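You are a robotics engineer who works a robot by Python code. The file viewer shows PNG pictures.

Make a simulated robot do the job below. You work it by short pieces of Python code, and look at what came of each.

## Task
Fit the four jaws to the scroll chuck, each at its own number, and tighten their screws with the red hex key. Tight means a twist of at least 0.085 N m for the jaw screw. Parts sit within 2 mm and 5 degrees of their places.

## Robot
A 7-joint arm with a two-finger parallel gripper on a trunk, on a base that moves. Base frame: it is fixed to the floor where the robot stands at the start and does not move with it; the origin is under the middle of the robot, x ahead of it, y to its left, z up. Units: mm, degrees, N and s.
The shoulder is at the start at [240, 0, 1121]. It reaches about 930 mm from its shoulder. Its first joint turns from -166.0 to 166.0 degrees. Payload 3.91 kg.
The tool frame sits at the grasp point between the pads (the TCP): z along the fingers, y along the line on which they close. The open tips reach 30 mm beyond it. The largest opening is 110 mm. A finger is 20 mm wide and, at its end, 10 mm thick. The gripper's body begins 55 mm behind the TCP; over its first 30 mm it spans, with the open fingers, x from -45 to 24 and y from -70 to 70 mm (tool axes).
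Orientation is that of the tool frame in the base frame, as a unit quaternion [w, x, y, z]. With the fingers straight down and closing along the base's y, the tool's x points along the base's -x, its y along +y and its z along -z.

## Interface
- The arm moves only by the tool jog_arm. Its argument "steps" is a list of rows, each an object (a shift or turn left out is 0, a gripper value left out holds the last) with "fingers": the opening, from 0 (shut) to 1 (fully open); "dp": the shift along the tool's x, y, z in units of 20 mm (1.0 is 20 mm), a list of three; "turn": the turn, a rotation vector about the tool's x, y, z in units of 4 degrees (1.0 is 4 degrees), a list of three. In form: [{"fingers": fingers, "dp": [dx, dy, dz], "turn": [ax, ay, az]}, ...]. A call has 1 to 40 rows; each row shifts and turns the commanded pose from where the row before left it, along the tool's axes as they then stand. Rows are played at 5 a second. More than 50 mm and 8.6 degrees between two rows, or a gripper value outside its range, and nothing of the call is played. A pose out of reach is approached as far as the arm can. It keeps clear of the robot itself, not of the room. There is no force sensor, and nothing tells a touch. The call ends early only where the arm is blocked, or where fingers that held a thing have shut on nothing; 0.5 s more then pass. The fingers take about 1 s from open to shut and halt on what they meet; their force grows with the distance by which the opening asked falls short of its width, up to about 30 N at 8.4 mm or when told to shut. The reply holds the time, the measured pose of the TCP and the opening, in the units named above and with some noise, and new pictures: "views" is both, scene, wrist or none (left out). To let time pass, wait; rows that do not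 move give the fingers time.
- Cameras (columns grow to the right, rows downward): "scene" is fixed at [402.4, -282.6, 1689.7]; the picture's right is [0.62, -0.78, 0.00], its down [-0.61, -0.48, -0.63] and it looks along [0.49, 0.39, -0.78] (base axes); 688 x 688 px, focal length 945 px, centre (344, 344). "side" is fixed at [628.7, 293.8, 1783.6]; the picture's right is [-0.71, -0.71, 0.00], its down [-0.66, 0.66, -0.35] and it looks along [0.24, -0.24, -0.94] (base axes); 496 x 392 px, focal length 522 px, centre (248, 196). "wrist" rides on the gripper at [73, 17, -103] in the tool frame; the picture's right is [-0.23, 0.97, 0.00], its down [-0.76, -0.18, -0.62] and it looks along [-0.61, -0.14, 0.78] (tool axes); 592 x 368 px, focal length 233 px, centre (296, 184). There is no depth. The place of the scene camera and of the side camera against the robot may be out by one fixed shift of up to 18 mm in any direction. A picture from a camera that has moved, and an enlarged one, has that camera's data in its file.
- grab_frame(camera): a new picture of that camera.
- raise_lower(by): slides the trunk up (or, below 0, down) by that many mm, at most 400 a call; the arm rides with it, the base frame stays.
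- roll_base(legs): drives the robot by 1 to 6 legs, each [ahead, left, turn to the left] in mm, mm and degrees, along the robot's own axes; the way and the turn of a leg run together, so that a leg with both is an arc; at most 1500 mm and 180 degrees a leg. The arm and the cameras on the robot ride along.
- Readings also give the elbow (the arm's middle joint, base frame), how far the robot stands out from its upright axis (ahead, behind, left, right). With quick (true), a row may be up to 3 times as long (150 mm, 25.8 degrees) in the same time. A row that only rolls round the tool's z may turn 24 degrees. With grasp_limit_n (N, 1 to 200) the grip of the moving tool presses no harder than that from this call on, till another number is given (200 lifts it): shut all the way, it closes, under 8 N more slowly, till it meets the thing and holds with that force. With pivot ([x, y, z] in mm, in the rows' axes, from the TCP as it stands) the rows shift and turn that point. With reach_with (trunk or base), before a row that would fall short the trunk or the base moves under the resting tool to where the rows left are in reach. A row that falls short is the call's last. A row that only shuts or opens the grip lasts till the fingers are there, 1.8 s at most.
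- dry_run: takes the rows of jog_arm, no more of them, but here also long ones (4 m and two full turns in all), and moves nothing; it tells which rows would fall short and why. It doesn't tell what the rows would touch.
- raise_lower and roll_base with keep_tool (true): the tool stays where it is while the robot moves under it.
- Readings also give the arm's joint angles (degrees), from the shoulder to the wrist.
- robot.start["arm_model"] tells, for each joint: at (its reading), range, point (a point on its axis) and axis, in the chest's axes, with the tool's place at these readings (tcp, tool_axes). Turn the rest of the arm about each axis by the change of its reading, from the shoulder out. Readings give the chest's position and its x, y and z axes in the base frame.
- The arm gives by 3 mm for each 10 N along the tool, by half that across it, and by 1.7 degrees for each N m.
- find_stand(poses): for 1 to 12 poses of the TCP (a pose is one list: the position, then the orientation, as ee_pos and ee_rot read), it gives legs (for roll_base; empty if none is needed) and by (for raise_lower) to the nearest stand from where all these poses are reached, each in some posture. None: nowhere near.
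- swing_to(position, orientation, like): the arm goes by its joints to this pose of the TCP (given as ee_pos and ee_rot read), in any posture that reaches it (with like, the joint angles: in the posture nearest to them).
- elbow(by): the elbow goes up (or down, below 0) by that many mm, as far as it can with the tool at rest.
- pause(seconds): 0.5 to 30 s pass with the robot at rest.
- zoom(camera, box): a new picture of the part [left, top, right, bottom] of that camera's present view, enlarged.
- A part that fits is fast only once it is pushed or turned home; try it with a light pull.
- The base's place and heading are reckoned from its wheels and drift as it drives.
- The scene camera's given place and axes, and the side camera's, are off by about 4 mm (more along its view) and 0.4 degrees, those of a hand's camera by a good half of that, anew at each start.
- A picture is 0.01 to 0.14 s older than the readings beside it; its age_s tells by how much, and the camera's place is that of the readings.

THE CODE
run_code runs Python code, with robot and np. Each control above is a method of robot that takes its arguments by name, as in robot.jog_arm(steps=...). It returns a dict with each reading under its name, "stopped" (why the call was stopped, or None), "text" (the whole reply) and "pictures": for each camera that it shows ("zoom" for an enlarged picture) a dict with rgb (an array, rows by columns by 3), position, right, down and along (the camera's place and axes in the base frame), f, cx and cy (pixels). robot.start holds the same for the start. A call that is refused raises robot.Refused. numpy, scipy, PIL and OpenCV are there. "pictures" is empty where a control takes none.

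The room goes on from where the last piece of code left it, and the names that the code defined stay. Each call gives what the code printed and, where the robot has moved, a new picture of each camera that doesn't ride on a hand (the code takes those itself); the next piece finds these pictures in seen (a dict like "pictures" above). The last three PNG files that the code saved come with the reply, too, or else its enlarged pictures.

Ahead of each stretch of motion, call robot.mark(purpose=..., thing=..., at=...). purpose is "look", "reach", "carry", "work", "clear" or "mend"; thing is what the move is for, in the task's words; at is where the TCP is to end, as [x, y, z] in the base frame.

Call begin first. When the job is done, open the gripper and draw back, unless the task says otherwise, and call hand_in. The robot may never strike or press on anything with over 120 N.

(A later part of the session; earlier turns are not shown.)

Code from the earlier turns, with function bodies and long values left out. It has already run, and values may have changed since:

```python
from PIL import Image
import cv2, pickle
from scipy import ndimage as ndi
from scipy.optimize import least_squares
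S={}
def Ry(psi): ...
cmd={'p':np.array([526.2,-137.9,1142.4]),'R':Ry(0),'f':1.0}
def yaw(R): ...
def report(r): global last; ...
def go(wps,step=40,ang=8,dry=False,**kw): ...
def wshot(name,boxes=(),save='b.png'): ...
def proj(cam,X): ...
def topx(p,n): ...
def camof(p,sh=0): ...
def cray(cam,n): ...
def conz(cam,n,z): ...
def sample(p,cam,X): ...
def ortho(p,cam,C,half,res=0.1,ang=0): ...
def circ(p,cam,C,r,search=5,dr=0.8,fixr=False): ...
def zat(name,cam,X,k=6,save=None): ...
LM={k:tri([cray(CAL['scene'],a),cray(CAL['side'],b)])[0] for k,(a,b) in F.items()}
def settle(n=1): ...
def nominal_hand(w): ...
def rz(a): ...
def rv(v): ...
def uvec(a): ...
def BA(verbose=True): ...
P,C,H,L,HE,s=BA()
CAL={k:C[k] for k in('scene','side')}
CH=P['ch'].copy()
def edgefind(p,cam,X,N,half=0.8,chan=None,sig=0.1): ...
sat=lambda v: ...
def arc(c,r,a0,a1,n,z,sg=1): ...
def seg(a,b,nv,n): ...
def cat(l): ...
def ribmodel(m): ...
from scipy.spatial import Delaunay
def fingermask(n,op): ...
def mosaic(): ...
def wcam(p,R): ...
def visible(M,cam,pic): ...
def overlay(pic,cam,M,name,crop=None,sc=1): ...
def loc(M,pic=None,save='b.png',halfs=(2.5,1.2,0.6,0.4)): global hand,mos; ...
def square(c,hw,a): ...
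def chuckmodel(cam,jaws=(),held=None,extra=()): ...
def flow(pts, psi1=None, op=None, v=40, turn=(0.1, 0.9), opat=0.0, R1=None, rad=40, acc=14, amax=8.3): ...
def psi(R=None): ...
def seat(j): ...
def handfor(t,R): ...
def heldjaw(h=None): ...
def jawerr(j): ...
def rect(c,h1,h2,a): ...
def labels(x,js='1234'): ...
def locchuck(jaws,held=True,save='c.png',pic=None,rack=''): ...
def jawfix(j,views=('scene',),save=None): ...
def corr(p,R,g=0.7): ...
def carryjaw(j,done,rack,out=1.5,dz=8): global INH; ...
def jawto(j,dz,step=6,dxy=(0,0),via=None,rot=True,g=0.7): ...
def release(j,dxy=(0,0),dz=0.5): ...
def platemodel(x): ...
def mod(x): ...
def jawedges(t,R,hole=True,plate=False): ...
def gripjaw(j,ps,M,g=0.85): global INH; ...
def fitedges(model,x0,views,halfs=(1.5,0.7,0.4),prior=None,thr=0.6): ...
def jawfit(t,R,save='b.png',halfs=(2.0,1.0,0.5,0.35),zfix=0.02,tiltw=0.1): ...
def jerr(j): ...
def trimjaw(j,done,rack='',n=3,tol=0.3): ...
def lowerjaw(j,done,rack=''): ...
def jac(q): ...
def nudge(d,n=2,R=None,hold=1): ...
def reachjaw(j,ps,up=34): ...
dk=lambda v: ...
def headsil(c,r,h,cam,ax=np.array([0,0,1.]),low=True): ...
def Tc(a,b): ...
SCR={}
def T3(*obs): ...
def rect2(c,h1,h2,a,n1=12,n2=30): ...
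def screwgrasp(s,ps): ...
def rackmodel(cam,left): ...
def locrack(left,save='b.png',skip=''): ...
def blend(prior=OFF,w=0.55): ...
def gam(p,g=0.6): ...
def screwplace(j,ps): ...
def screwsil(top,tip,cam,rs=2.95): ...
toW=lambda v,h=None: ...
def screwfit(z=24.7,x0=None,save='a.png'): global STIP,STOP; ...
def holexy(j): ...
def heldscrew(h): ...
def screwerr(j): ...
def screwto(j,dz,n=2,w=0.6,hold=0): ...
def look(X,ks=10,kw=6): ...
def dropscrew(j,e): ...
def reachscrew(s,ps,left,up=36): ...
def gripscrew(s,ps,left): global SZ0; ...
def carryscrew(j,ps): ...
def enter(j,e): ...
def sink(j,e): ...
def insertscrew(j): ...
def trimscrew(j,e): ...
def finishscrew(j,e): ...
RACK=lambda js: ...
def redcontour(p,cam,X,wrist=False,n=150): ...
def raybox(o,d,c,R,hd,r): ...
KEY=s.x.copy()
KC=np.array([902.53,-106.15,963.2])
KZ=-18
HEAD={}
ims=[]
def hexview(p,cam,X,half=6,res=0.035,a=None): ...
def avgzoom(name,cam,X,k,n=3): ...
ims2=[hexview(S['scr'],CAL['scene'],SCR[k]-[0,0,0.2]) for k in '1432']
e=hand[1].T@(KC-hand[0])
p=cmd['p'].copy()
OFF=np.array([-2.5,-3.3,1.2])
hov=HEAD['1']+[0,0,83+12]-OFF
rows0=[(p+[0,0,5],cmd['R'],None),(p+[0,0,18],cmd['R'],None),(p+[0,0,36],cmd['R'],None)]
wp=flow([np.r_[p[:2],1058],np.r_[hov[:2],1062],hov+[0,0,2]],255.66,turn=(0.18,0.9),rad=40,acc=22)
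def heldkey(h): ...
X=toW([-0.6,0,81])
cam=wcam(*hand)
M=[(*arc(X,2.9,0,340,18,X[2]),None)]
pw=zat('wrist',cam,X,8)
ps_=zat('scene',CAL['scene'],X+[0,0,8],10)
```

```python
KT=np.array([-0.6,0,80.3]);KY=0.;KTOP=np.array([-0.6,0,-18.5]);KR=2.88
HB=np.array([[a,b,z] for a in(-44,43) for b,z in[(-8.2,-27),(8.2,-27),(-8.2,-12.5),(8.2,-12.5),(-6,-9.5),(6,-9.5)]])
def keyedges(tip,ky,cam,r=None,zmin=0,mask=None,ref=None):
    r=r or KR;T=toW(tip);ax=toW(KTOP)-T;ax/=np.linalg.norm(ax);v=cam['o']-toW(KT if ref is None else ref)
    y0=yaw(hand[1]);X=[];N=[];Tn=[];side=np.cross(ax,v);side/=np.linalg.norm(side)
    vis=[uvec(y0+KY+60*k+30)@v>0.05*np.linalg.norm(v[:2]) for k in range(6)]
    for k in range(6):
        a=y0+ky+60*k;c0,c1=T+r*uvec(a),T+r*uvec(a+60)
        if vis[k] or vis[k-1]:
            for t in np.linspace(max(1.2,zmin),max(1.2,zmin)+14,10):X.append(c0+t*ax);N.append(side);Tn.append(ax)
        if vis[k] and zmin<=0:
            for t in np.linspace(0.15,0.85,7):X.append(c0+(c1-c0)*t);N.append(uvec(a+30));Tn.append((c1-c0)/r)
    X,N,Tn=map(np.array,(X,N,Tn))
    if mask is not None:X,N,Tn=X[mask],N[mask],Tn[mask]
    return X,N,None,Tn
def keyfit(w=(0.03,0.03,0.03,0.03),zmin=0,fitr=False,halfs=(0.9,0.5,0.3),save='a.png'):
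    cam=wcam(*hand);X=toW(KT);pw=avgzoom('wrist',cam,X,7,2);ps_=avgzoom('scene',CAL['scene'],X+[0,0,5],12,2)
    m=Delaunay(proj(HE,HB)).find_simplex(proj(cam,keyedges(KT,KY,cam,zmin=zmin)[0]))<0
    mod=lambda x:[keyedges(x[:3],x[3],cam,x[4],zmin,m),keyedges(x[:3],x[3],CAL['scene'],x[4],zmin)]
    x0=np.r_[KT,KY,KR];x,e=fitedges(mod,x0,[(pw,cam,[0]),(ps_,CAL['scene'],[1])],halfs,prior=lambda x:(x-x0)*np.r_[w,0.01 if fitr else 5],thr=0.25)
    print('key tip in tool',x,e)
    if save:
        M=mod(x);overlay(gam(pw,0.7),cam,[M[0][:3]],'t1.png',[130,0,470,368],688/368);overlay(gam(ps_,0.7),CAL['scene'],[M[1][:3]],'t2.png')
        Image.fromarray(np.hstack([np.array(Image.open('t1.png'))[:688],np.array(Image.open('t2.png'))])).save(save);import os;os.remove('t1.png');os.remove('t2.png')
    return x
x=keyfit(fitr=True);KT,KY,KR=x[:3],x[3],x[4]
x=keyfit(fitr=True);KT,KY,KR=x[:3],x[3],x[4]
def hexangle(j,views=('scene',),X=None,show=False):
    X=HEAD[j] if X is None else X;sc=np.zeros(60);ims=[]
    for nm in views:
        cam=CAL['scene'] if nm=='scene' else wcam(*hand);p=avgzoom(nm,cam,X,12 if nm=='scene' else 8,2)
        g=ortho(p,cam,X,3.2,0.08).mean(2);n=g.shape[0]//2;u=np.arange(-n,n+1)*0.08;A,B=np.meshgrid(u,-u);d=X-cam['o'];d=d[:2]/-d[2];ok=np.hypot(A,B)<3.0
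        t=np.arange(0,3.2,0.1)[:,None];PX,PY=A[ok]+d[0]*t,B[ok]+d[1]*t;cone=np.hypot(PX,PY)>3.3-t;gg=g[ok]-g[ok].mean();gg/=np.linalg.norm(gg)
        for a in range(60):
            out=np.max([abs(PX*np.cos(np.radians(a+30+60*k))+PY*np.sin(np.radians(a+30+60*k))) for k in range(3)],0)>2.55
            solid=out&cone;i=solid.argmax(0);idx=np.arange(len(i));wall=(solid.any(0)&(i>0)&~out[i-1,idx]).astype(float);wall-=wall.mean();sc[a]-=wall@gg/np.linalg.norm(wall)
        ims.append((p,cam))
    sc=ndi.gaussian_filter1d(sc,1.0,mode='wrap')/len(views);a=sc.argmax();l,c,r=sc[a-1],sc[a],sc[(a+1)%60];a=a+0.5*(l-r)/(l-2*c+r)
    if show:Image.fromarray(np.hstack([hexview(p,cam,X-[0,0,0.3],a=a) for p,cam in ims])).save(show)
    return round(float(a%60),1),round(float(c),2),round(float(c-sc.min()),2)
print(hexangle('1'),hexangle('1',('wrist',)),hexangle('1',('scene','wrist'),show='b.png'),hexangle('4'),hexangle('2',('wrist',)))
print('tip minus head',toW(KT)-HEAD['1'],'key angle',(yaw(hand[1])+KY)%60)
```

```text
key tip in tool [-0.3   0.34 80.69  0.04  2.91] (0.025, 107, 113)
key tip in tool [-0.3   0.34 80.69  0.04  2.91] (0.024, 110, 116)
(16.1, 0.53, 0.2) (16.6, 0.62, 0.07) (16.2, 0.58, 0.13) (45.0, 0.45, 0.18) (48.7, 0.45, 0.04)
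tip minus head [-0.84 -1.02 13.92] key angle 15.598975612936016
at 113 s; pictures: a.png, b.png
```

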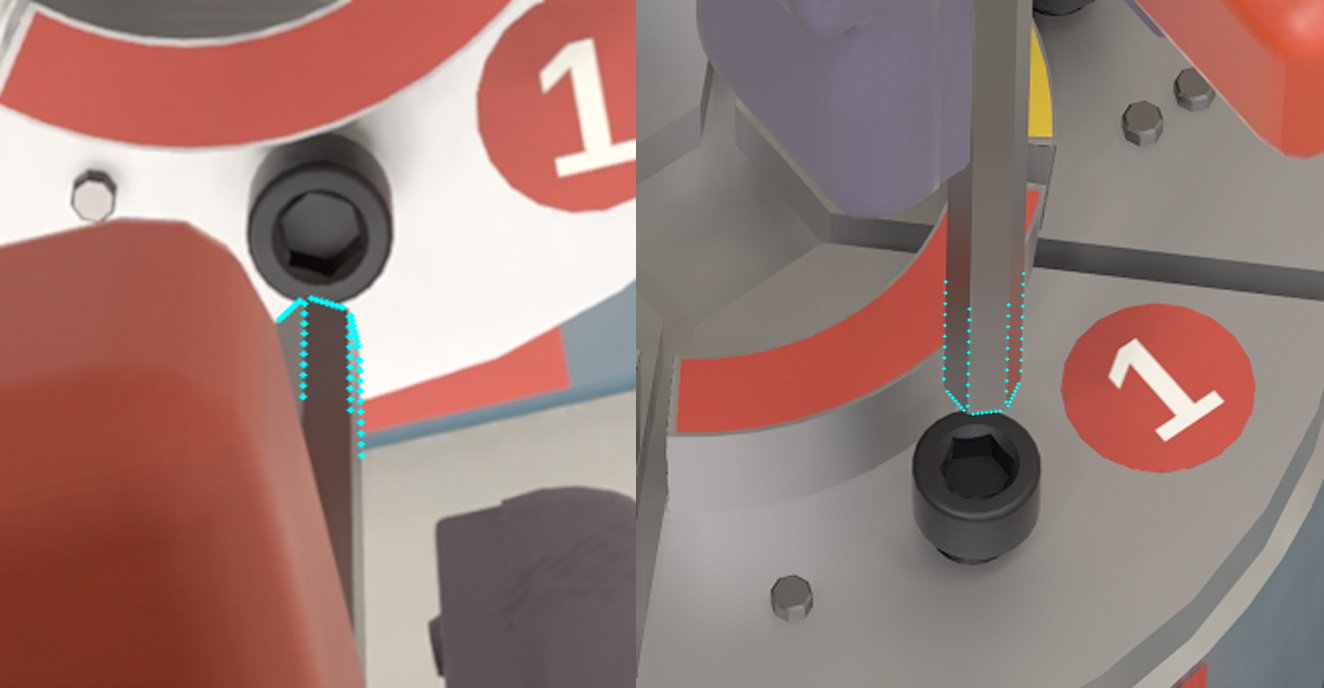

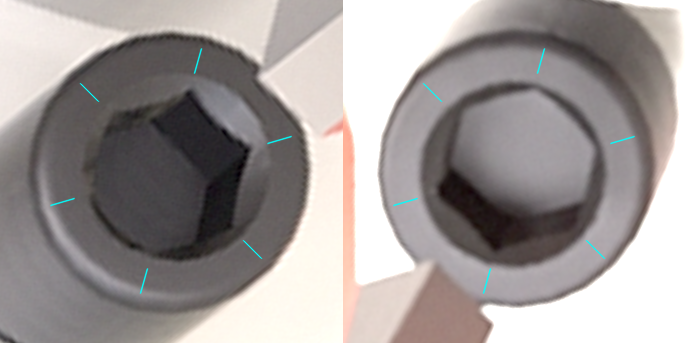

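```python
for j in '1234':HEAD[j]=np.r_[LM['h'+j][:2],HEAD[j][2]]
def keyerr(j):
    e=toW(KT)-HEAD[j];print('key tip minus head',e,'key angle %.1f'%((yaw(hand[1])+KY)%60));return e
def keyloc(j): locchuck('1234',heldkey,None);return keyerr(j)
def keyto(j,dz,n=2,w=0.6):
    tgt=hand[0]+HEAD[j]+[0,0,dz]-toW(KT);nudge(tgt-blend(OFF,w)-cmd['p'],n,hold=0);return keyloc(j)
OFF=np.array([-2.5,-3.2,1.4])
e=keyto('1',1.2,3,0.55);look(HEAD['1'],14,8)
```

```text
t 114.0 stopped None | cmd [ 756.54  -17.44 1026.65] -104.34 | ee [755.9, -19.0, 1026.4] -104.54 zax [-0.0044, -0.0009, -1.0] | fk [ 754.44  -19.65 1025.71] -104.59 | open 15.6 q [-55.2, 105.8, 84.0, 111.2, 72.9, 89.8, -132.2] elbow [531.4, 267.8, 1220.5] chest [203.9, -0.3, 1120.6]
hand [ 753.9   -21.27 1026.69] yaw -104.51 tilt [-0.22 -0.09] | minus cmd [-2.64 -3.83  0.04] [-0.09  0.22 -0.17] | vs reading [-1.83 -0.94  0.4  -0.03  0.04 -0.18] (0.07, 410, 548)
key tip minus head [ 0.34 -0.3   0.16] key angle 15.5
at 114 s; pictures: scene, side, a.png
```

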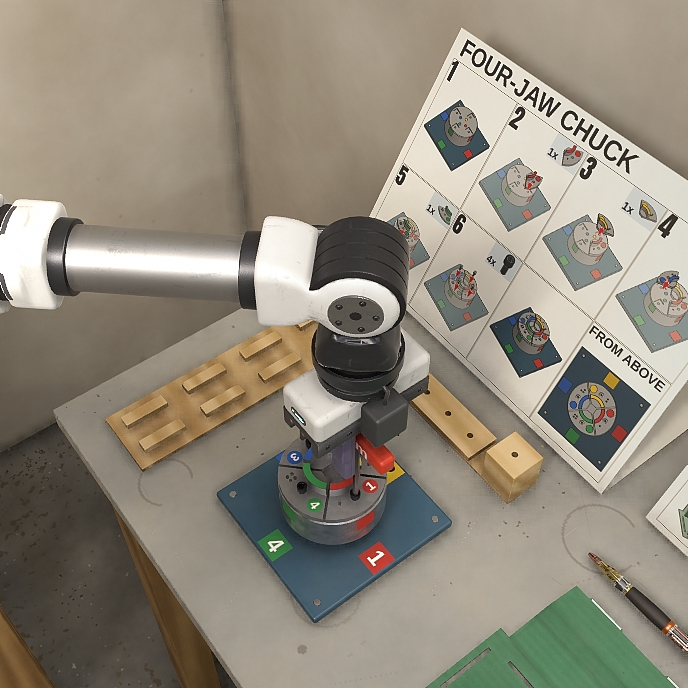

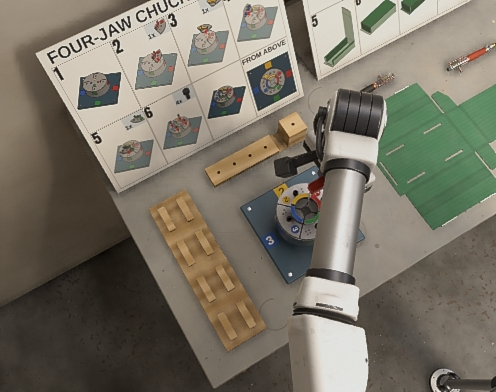

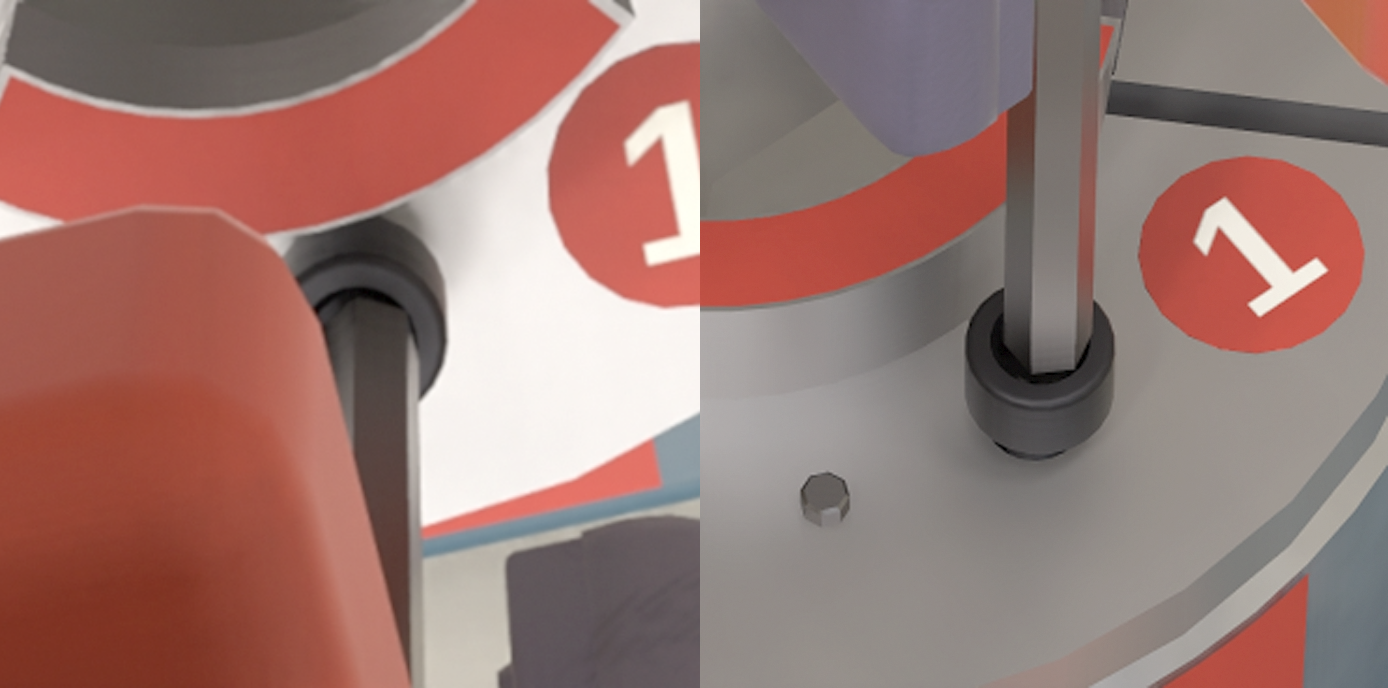

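```python
def handlefit(x0=None,verbose=True):
    # the handle's pose in the tool frame, from its outline in the wrist picture
    o,d=redcontour(mos,HE,np.array([[38,0,-27.],[30,0,-27]]),True,200);x0=np.r_[KTOP,0,0,0]
    s=least_squares(lambda x:np.r_[raybox(o,d,x[:3],rv(x[3:]),KEY[6:9],KEY[9]),(x-x0)*[0.3,0.5,0.1,0.2,0.1,0.01]],x0,loss='cauchy',f_scale=0.1)
    if verbose:print('handle in tool',s.x,round(float(np.median(abs(s.fun))),3))
    return s.x
H0=handlefit()
robot.mark(purpose='work',thing='jaw screw',at=(HEAD['1']+[0,0,77.5]).round(1).tolist())
p=cmd['p'];R=cmd['R'];d=np.r_[-0.7*e[:2],0]
go([(p+d+[0,0,-0.5],R,None),(p+d+[0,0,-2.2],R,None),(p+d+[0,0,-4.5],R,None)])
e=keyloc('1');handlefit();look(HEAD['1'],14,8)
```

```text
handle in tool [ -0.78  -0.23 -18.73  -0.09   0.11   0.77] 0.344
t 114.9 stopped None | cmd [ 756.3   -17.23 1022.15] -104.34 | ee [756.2, -17.1, 1024.0] -104.54 zax [-0.0076, -0.0033, -1.0] | fk [ 755.43  -17.08 1022.06] -104.39 | open 15.6 q [-55.4, 105.5, 84.4, 111.1, 73.2, 89.6, -132.0] elbow [529.3, 262.5, 1223.8] chest [203.8, -0.4, 1120.6]
hand [ 754.46  -20.   1023.3 ] yaw -104.51 tilt [-0.35 -0.24] | minus cmd [-1.84 -2.77  1.15] [-0.24  0.34 -0.17] | vs reading [-1.91 -1.34  0.34 -0.04 -0.02 -0.15] (0.07, 403, 544)
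key tip minus head [ 0.73  0.76 -3.22] key angle 15.5
handle in tool [ -1.4   -1.83 -17.1   -0.1   -0.12   2.49] 0.52
at 115 s; pictures: scene, side, a.png
```

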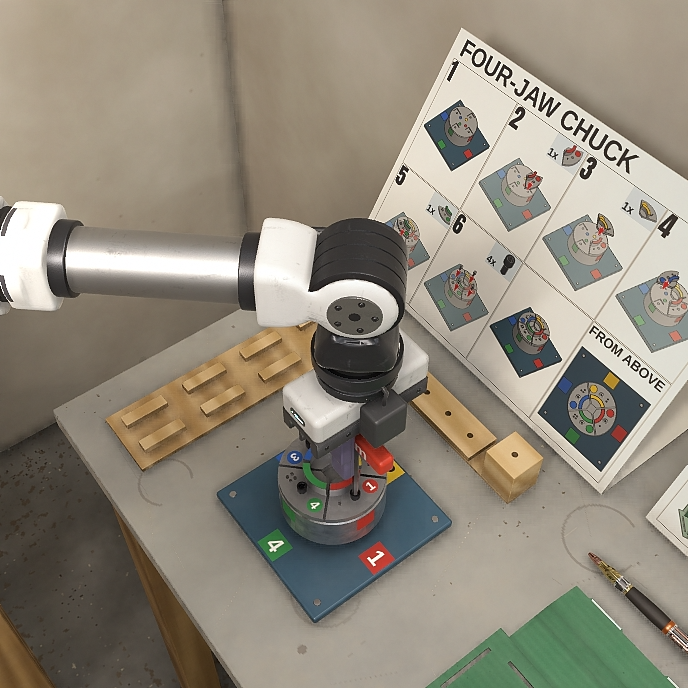

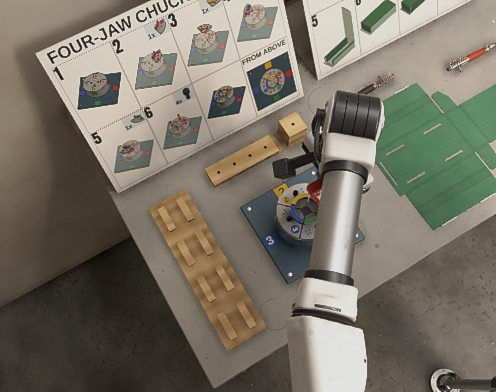

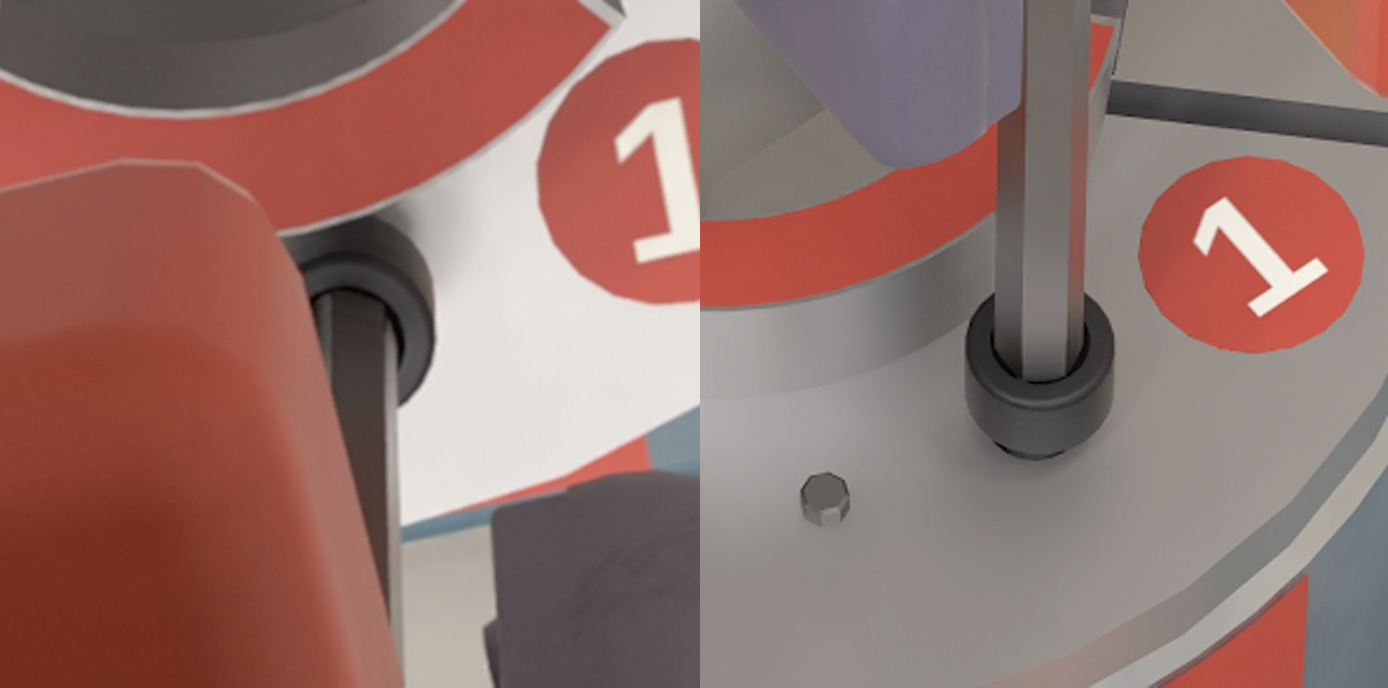

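```python
def offpsi(ps): return np.array([np.interp(ps,[-30,75,165,270],[-1.5,-2.0,-2.3,-2.4]),np.interp(ps,[-30,75,165,270],[-2.4,-2.3,-2.9,-3.2]),0])
def axiscmd(j,ps,z): return np.r_[(HEAD[j]-Ry(ps)@KT-offpsi(ps))[:2]+ADJ,z]
ADJ=np.zeros(2)
def stroke(j,ps1,dz,dz0=0,a=23.5):
    ps0=psi();z0=cmd['p'][2];n=int(np.ceil(abs(ps1-ps0)/a))
    wp=[(axiscmd(j,ps0+(ps1-ps0)*t,z0+dz0+dz*t),ps0+(ps1-ps0)*t,None) for t in np.arange(1,n+1)/n]
    return go(wp,ang=24)
def headz(j,save=None,halfs=(0.8,0.4,0.25)):
    p=avgzoom('scene',CAL['scene'],HEAD[j],14,2);cam=CAL['scene']
    def mod(x):
        X,N,c,T=headsil(np.r_[HEAD[j][:2],x[0]],4.83,6.13,cam,low=j in '14')
        ok=np.ones(len(X),bool);ok[6:18]=False;ok&=abs(T[:,2])<0.5
        return [(X[ok],N[ok],c,T[ok])]
    x,e=fitedges(mod,[HEAD[j][2]-0.4],[(p,cam)],halfs);print('head top over the plate %.2f'%(x[0]-CH[2]-6),e)
    if save:overlay(gam(p,0.7),cam,[mod(x)[0][:3]],save)
    return x[0]
z=headz('1')
try: stroke('1',-28,-0.8,-0.8)
except robot.Refused as ex: print('refused',ex)
else:
    HEAD['1'][2]=headz('1','b.png');e=keyloc('1');look(HEAD['1'],14,8)
```

```text
head top over the plate 9.81 (0.076, 21, 24)
t 117.9 stopped None | cmd [ 754.59  -19.24 1020.55] -28.0 | ee [754.8, -19.8, 1021.8] -28.35 zax [-0.0044, -0.001, -1.0] | fk [ 754.9   -20.39 1022.78] -28.43 | open 15.6 q [-53.5, 95.6, 77.7, 111.4, 80.0, 99.4, 149.1] elbow [543.4, 266.4, 1163.5] chest [204.5, -0.4, 1121.0]
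head top over the plate 9.01 (0.08, 24, 24)
hand [ 753.7   -21.6  1022.24] yaw -28.24 tilt [-0.14 -0.03] | minus cmd [-0.89 -2.36  1.7 ] [-0.03  0.14 -0.24] | vs reading [-0.65 -0.86  0.06  0.01 -0.11 -0.05] (0.05, 515, 608)
key tip minus head [ 0.42 -0.01 -3.35] key angle 31.8
at 118 s; pictures: scene, side, b.png, a.png
```

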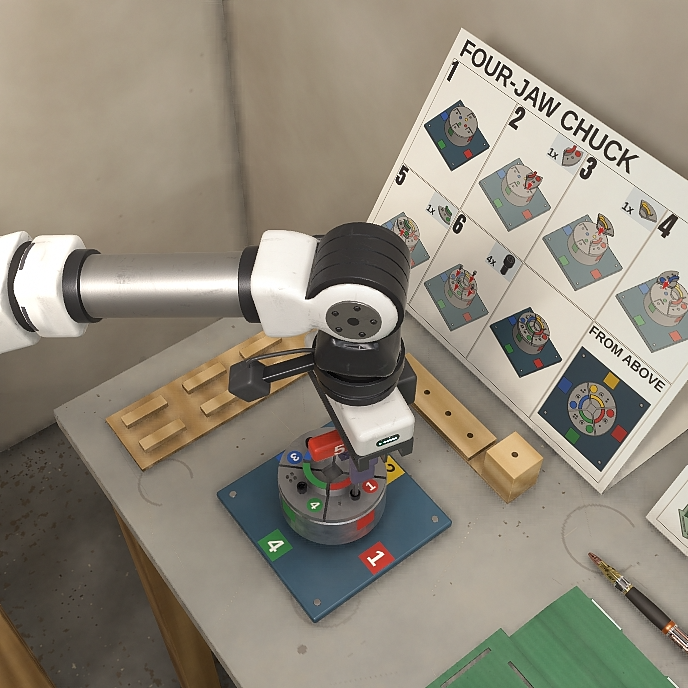

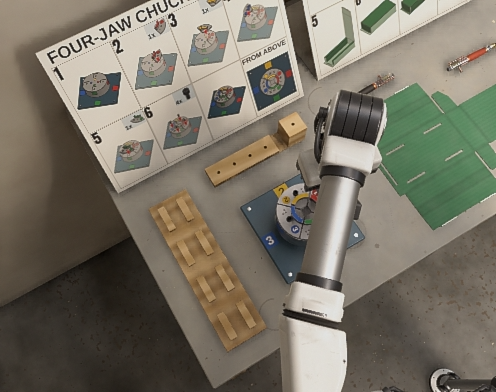

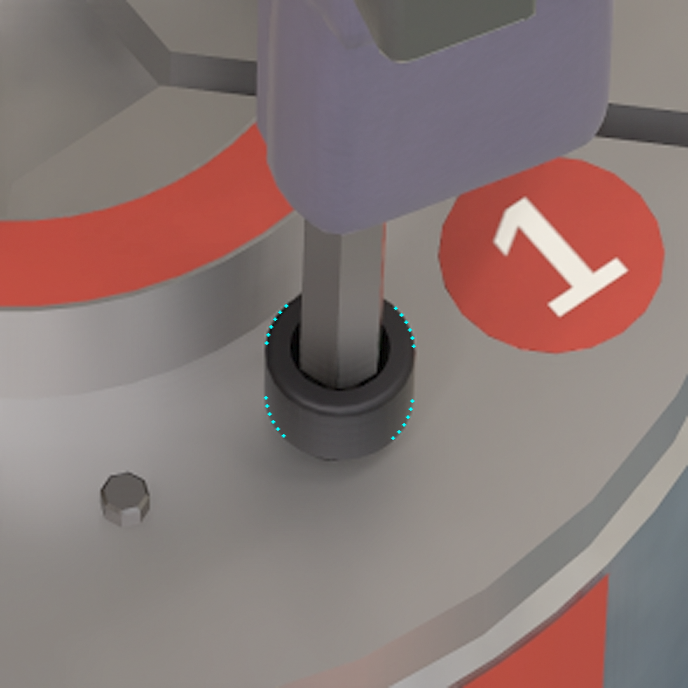

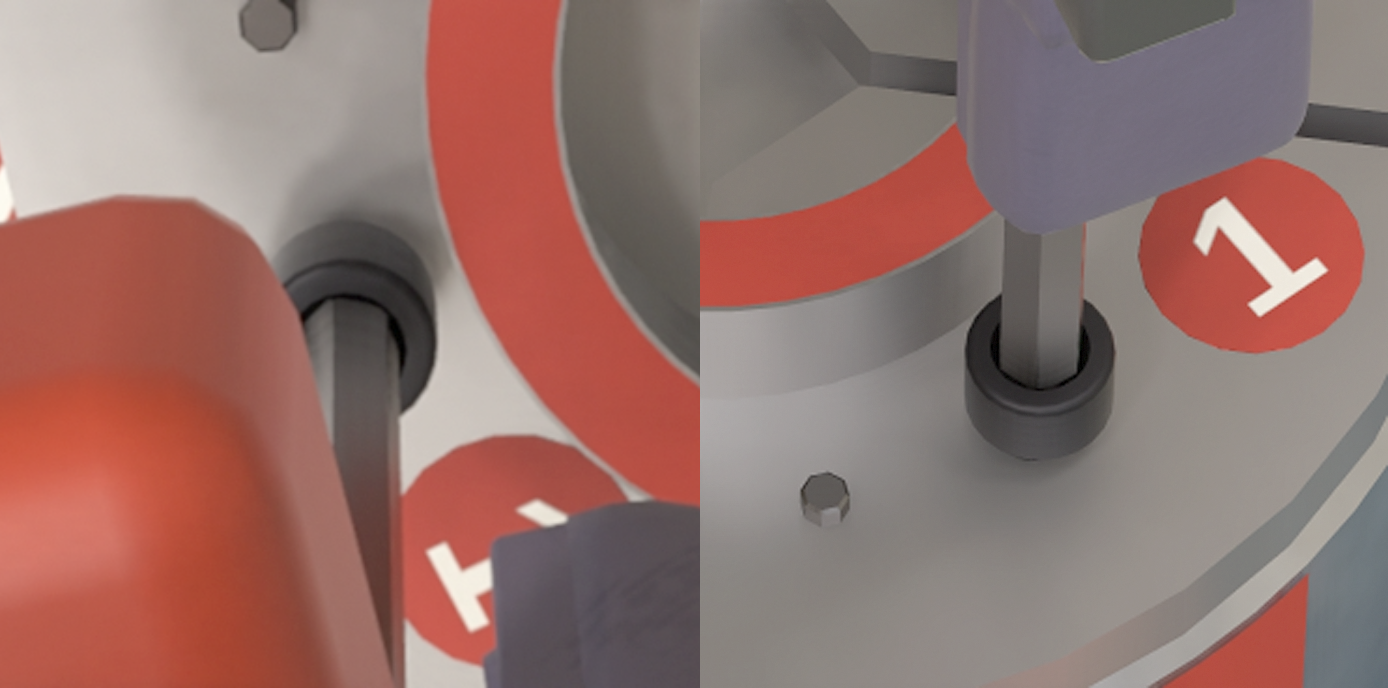

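```python
def rewind(j,ps1,h,j1=None,top=None):
    # lift the tip out, wind back to ps1 and end with the tip h over the head of screw j1
    j1=j1 or j;ps0=psi();p=cmd['p'].copy();zend=HEAD[j1][2]+h+KT[2]-0.6;ztop=max(HEAD[j][2]+(top or 3.5)+KT[2],zend+1.5)
    n=max(int(np.ceil(abs(ps1-ps0)/23.5)),4 if j1!=j else 1);wp=[(np.r_[p[:2],p[2]+4],ps0+1.0,None),(np.r_[p[:2],ztop],ps0+1.0,None)]
    for i in range(1,n+1):
        t=i/n;ps=ps0+1+(ps1-ps0-1)*t;u=min(1,t*n/max(n-2,1));u=u*u*(3-2*u);z=ztop if i<n-1 else (ztop+2*zend)/3 if i<n else zend
        wp.append((axiscmd(j,ps,z)*(1-u)+u*axiscmd(j1,ps,z),ps,None))
    return go(wp,ang=24)
rewind('1',274,10)
e=keyloc('1');x=keyfit();print(hexangle('1'),hexangle('1',('wrist',)),hexangle('1',('scene','wrist'),show='b.png'));headz('1')
```

```text
t 121.3 stopped None | cmd [ 755.54  -18.   1035.  ] -86.0 | ee [754.7, -19.3, 1034.9] -86.19 zax [0.0, 0.0, -1.0] | fk [ 755.62  -17.82 1034.75] -86.22 | open 15.6 q [-55.9, 110.4, 85.8, 111.0, 69.5, 86.5, -149.0] elbow [525.3, 259.1, 1250.6] chest [205.2, 0.1, 1121.4]
hand [ 753.4   -20.75 1034.96] yaw -86.23 tilt [-0.07 -0.03] | minus cmd [-2.14 -2.75 -0.04] [-0.03  0.07 -0.23] | vs reading [-1.79 -0.99  1.01  0.    0.04 -0.17] (0.075, 453, 623)
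key tip minus head [0.17 0.41 9.36] key angle 33.8
key tip in tool [ 0.05  0.11 80.57  0.57  2.9 ] (0.024, 111, 116)
(37.1, 0.57, 0.21) (54.6, 0.06, 0.07) (37.7, 0.29, 0.09)
head top over the plate 9.02 (0.079, 21, 24)
at 121 s; pictures: scene, side, a.png, b.png
```

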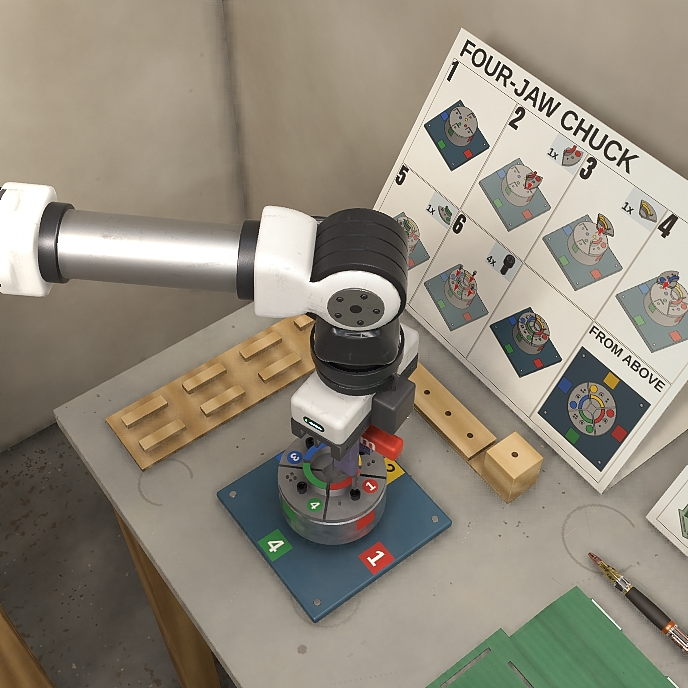

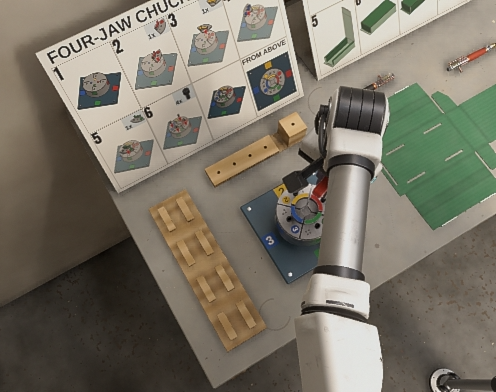

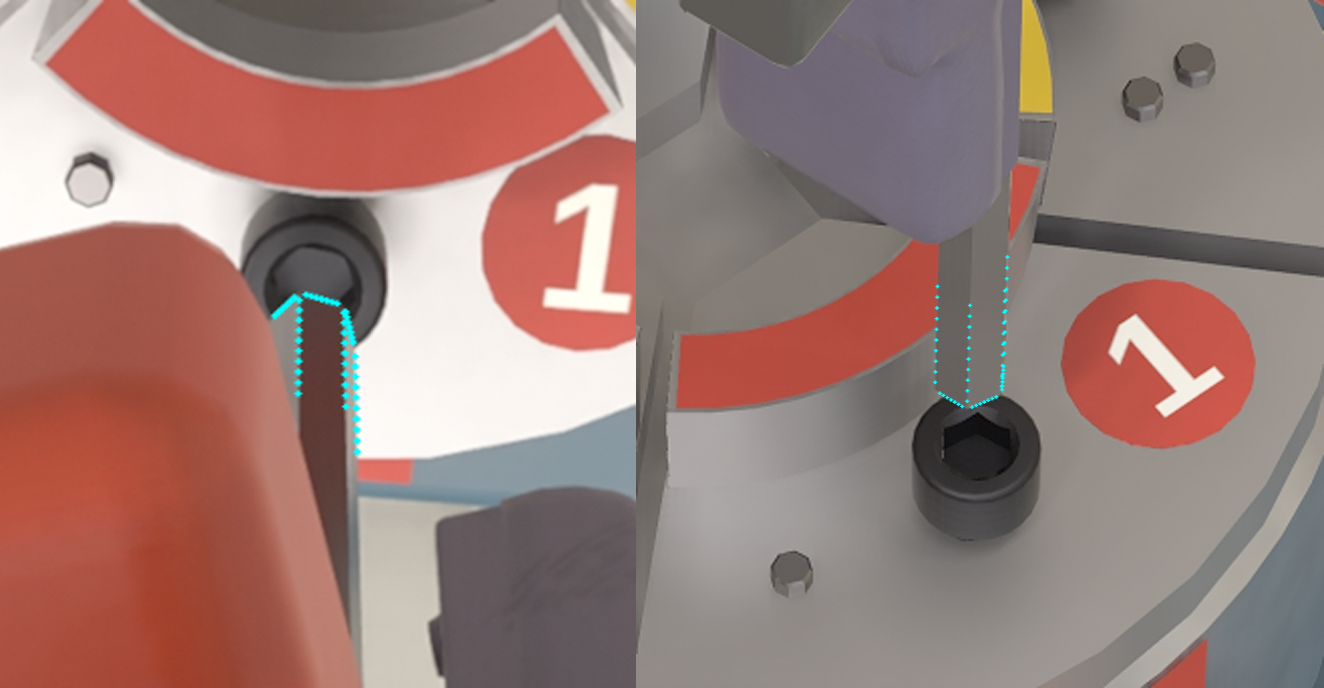

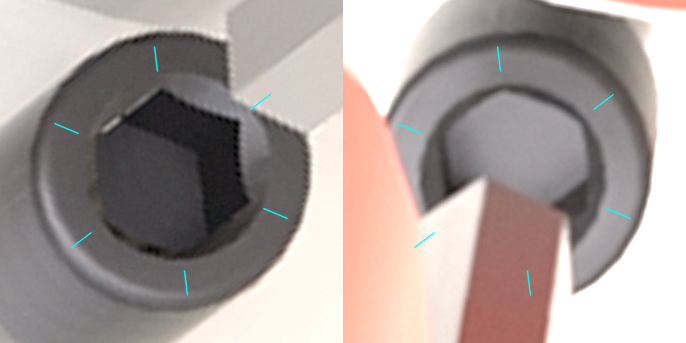

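```python
KT=x[:3];KY=0.2
def keyto(j,dz,ps,n=2,w=0.6):
    tgt=hand[0]+HEAD[j]+[0,0,dz]-toW(KT);nudge(tgt-blend(offpsi(ps)+[ADJ[0],ADJ[1],0.5],w)-cmd['p'],n,Ry(ps),hold=0);return keyloc(j)
def keyin(j,e):
    if np.linalg.norm(e[:2])>1.0 and e[2]>0.2:
        nudge([-0.7*e[0],-0.7*e[1],min(0,0.9-e[2])],1,hold=1);e=keyloc(j)
    p=cmd['p'];R=cmd['R'];d=np.r_[-0.65*e[:2],0];h=e[2]
    go([(p+d+[0,0,-max(h-0.4,0.3)],R,None),(p+d+[0,0,-h-1.6],R,None),(p+d+[0,0,-h-4.1],R,None)])
    e=keyloc(j);return e
def seated(j,e):
    if e[2]>-2.6:return False
    x=keyfit(w=(0.03,0.03,5,0.3),zmin=4.5,halfs=(1.2,0.6,0.3));d=toW(x[:3])-HEAD[j];print('shaft minus axis',d[:2])
    return np.linalg.norm(d[:2])<0.45
e=keyto('1',1.2,277,2,0.55);e=keyin('1',e);ok=seated('1',e);print(ok)
if ok:
    stroke('1',-28,-0.85,-0.7);HEAD['1'][2]=headz('1','b.png');e=keyloc('1')
else:look(HEAD['1'],14,8)
```

```text
t 122.0 stopped None | cmd [ 755.75  -18.54 1026.48] -83.0 | ee [755.2, -19.0, 1025.0] -83.27 zax [-0.0013, -0.0015, -1.0] | fk [ 756.46  -18.84 1025.74] -83.19 | open 15.6 q [-55.5, 110.3, 87.1, 111.2, 70.0, 85.5, -152.2] elbow [524.3, 258.5, 1246.9] chest [205.3, 0.2, 1121.4]
hand [ 754.11  -21.56 1025.97] yaw -83.19 tilt [-0.17  0.03] | minus cmd [-1.63 -3.02 -0.5 ] [ 0.03  0.17 -0.19] | vs reading [-2.15 -2.14  0.86  0.03  0.06 -0.14] (0.073, 444, 599)
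key tip minus head [0.48 0.02 0.49] key angle 37.0
t 123.0 stopped None | cmd [ 755.44  -18.56 1021.89] -83.0 | ee [756.1, -20.0, 1023.1] -83.27 zax [-0.0015, 0.0013, -1.0] | fk [ 756.26  -18.66 1021.65] -83.14 | open 15.6 q [-55.4, 110.1, 87.6, 111.3, 70.3, 85.2, -152.3] elbow [523.7, 257.4, 1245.4] chest [205.0, 0.2, 1121.5]
hand [ 754.13  -21.8  1022.3 ] yaw -83.21 tilt [-0.17  0.1 ] | minus cmd [-1.31 -3.24  0.41] [ 0.1   0.17 -0.21] | vs reading [-0.81  0.13  0.21 -0.    0.05 -0.08] (0.068, 459, 606)
key tip minus head [ 0.49 -0.11 -3.18] key angle 37.0
key tip in tool [ 0.14 -0.33 80.57  0.19  2.92] (0.026, 53, 62)
shaft minus axis [ 0.05 -0.08]
True
t 126.2 stopped None | cmd [ 755.01  -19.2  1020.34] -28.0 | ee [754.3, -19.0, 1021.4] -28.38 zax [0.001, 0.0039, -1.0] | fk [ 754.19  -18.66 1021.54] -28.39 | open 15.6 q [-54.0, 97.0, 78.8, 111.7, 79.4, 97.8, 149.3] elbow [544.5, 266.8, 1168.4] chest [204.0, 0.3, 1121.1]
head top over the plate 7.92 (0.067, 21, 24)
hand [ 753.2   -21.23 1021.09] yaw -28.31 tilt [0.09 0.11] | minus cmd [-1.81 -2.03  0.75] [ 0.11 -0.09 -0.31] | vs reading [-1.48 -1.19 -0.9  -0.    0.09 -0.05] (0.053, 523, 604)
key tip minus head [-0.18  0.52 -3.3 ] key angle 31.9
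at 126 s; pictures: scene, side, a.png, b.png
```

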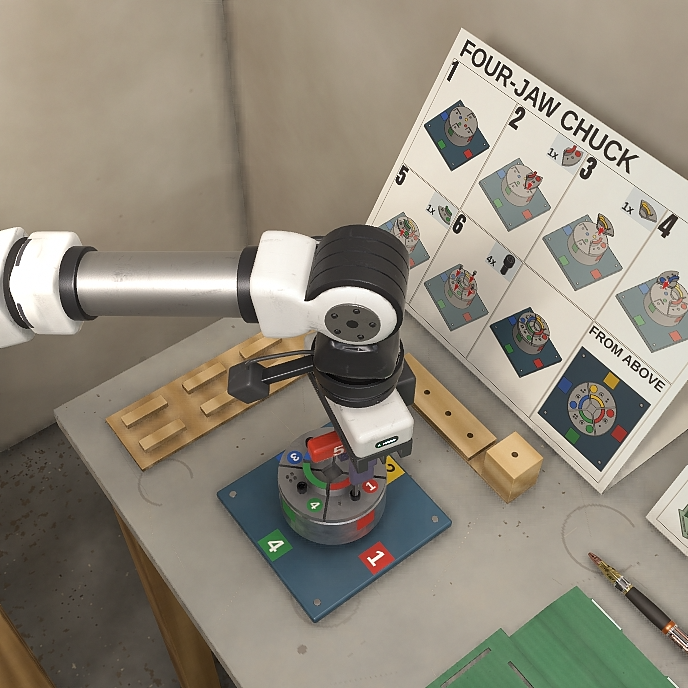

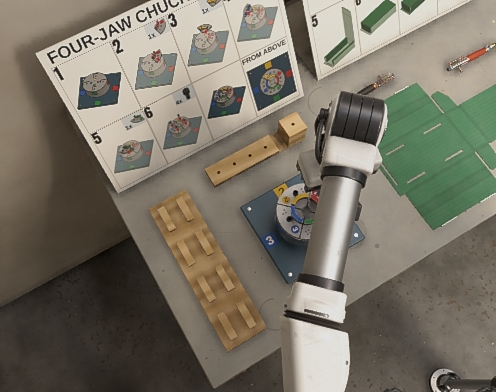

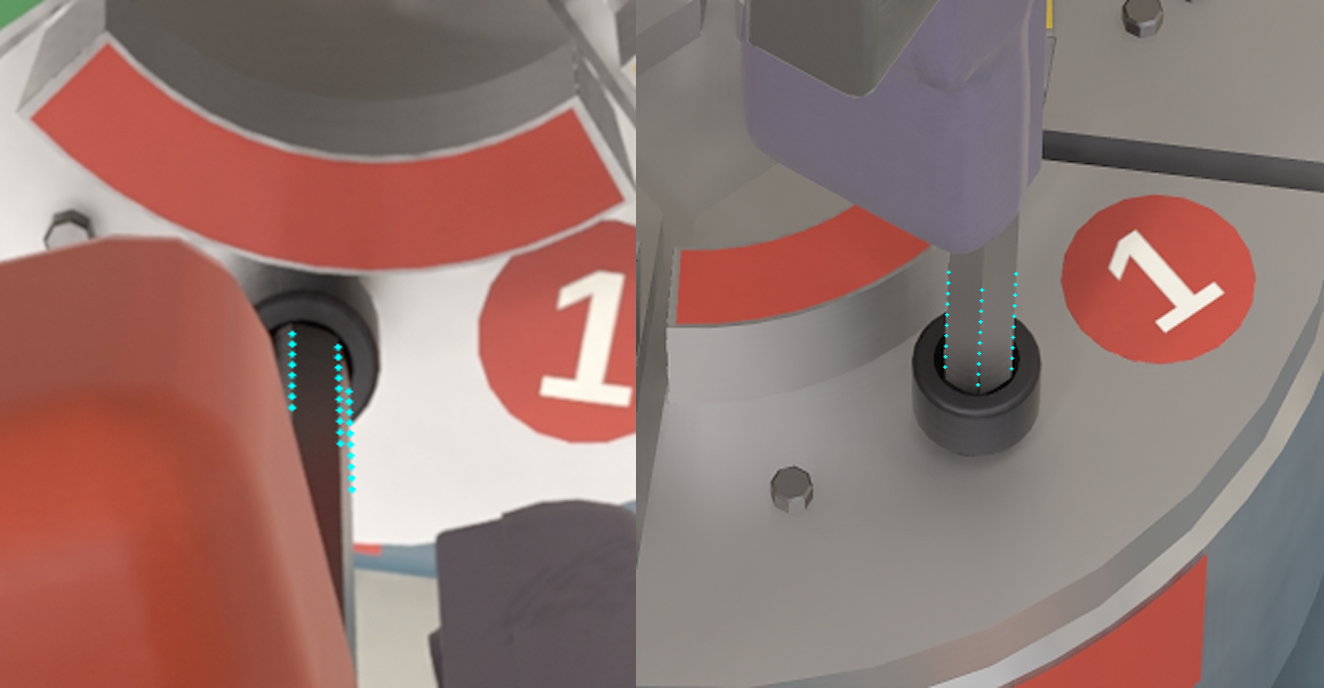

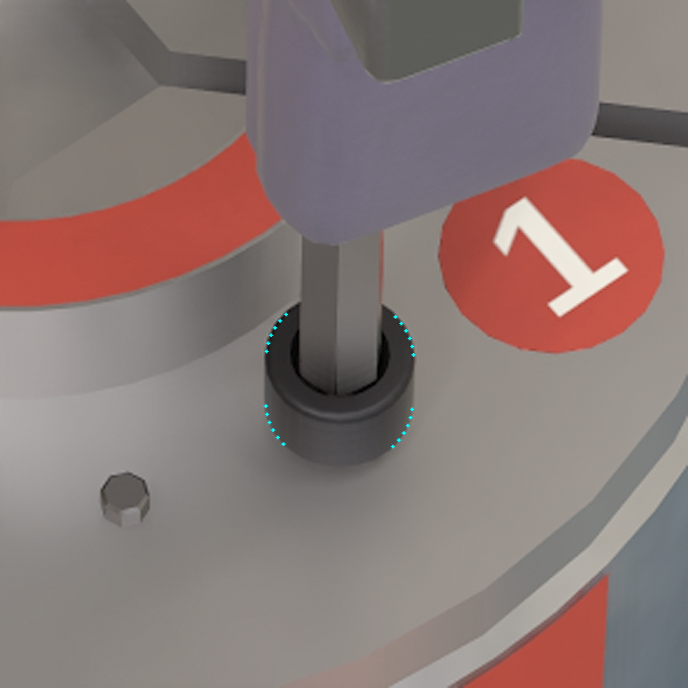

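```python
def reengage(j,ps,j0=None,top=None):
    global KT
    rewind(j0 or j,ps,1.9,j,top);e=keyloc(j)
    x=keyfit(w=(0.03,0.03,0.3,0.3));KT=x[:3];e=keyerr(j)
    e=keyin(j,e);ok=seated(j,e);print('seated',ok)
    if not ok:look(HEAD[j],14,8)
    return ok
def headz(j,save=None,halfs=(0.8,0.4,0.25),guess=-0.5):
    p=avgzoom('scene',CAL['scene'],HEAD[j],14,3);cam=CAL['scene']
    def mod(x):
        c=np.r_[HEAD[j][:2],x[0]];X,N,ch,T=headsil(c,x[1],6.13,cam,low=j in '14')
        ok=np.ones(len(X),bool);ok[6:18]=False;out=[(X[ok],N[ok],ch,T[ok])]
        if j in '14' and HEAD[j][2]<945:
            a=np.degrees(np.arctan2(*(cam['o']-c)[1::-1]));out.append((*arc(c,x[1],a-42,a+42,16,x[0]-5.88),dk))
        return out
    x,e=fitedges(mod,[HEAD[j][2]+guess,4.85],[(p,cam)],halfs,prior=lambda x:np.r_[0.3*(x[1]-4.85)]);print('head top over the plate %.2f'%(x[0]-CH[2]-6),'r %.2f'%x[1],e)
    if save:overlay(gam(p,0.7),cam,[m[:3] for m in mod(x)],save)
    return x[0]
def afterstroke(j):
    HEAD[j][2]=headz(j,'b.png');e=keyloc(j);print('by the key: head top over the plate %.2f'%(toW(KT)[2]+3.25-CH[2]-6))
headz('1',guess=0)
if reengage('1',277):stroke('1',-28,-1.0,-0.7);afterstroke('1')
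```

```text
head top over the plate 8.04 r 4.90 (0.024, 49, 49)
t 129.7 stopped None | cmd [ 755.8   -18.34 1025.69] -83.0 | ee [756.1, -19.1, 1025.8] -83.03 zax [-0.0013, -0.0015, -1.0] | fk [ 755.93  -18.72 1026.19] -83.03 | open 15.6 q [-55.5, 111.5, 87.9, 111.1, 69.1, 84.4, -151.9] elbow [522.1, 255.3, 1255.5] chest [204.4, 0.5, 1121.6]
hand [ 754.89  -21.12 1025.4 ] yaw -83.07 tilt [-0.14 -0.07] | minus cmd [-0.91 -2.78 -0.29] [-0.07  0.14 -0.07] | vs reading [-0.78  0.83 -0.92 -0.07  0.03 -0.2 ] (0.073, 459, 613)
key tip minus head [1.29 0.32 1.01] key angle 37.1
key tip in tool [-0.17 -0.1  80.19  0.18  2.91] (0.022, 94, 98)
key tip minus head [1.11 0.08 1.39] key angle 37.1
t 130.1 stopped None | cmd [ 755.02  -18.4  1025.2 ] -83.0 | ee [754.6, -19.3, 1025.3] -83.11 zax [-0.0015, 0.0013, -1.0] | fk [ 755.14  -17.66 1025.54] -83.03 | open 15.6 q [-55.7, 111.4, 87.9, 111.2, 69.1, 84.4, -151.8] elbow [522.1, 255.3, 1255.5] chest [204.2, 0.4, 1121.6]
hand [ 754.09  -20.64 1025.52] yaw -83.13 tilt [-0.14  0.01] | minus cmd [-0.94 -2.24  0.32] [ 0.01  0.14 -0.13] | vs reading [-2.59 -1.33 -0.53 -0.05 -0.04 -0.04] (0.072, 450, 601)
key tip minus head [0.31 0.67 1.51] key angle 37.1
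t 130.9 stopped None | cmd [ 754.82  -18.83 1019.58] -83.0 | ee [755.1, -18.6, 1021.7] -83.19 zax [-0.0015, 0.0013, -1.0] | fk [ 754.87  -18.52 1020.51] -83.2 | open 15.6 q [-55.6, 111.2, 88.3, 111.6, 69.6, 84.0, -152.0] elbow [524.1, 257.5, 1254.1] chest [204.6, 0.4, 1120.8]
hand [ 753.42  -21.43 1021.24] yaw -83.17 tilt [-0.09  0.02] | minus cmd [-1.41 -2.6   1.65] [ 0.02  0.09 -0.17] | vs reading [-1.88 -0.3   0.49 -0.03  0.02 -0.1 ] (0.072, 453, 600)
key tip minus head [-0.29 -0.11 -2.77] key angle 37.0
key tip in tool [-0.17  0.07 80.19  0.16  2.91] (0.021, 57, 60)
shaft minus axis [-0.13 -0.09]
seated True
t 133.9 stopped None | cmd [ 754.91  -18.91 1017.88] -28.0 | ee [753.6, -19.3, 1019.4] -27.91 zax [0.0015, -0.0024, -1.0] | fk [ 754.75  -18.62 1019.39] -27.95 | open 15.6 q [-53.6, 94.4, 77.4, 111.8, 81.2, 99.9, 148.5] elbow [545.5, 268.3, 1155.8] chest [204.3, 0.3, 1121.3]
head top over the plate 7.20 r 4.91 (0.023, 53, 53)
hand [ 753.24  -21.29 1019.76] yaw -27.98 tilt [ 0.11 -0.05] | minus cmd [-1.67 -2.38  1.87] [-0.05 -0.11  0.02] | vs reading [-1.25 -1.02 -0.17  0.03  0.04 -0.15] (0.046, 527, 600)
key tip minus head [-0.01 -0.06 -3.53] key angle 32.2
by the key: head top over the plate 6.91
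at 134 s; pictures: scene, side, a.png, b.png
```

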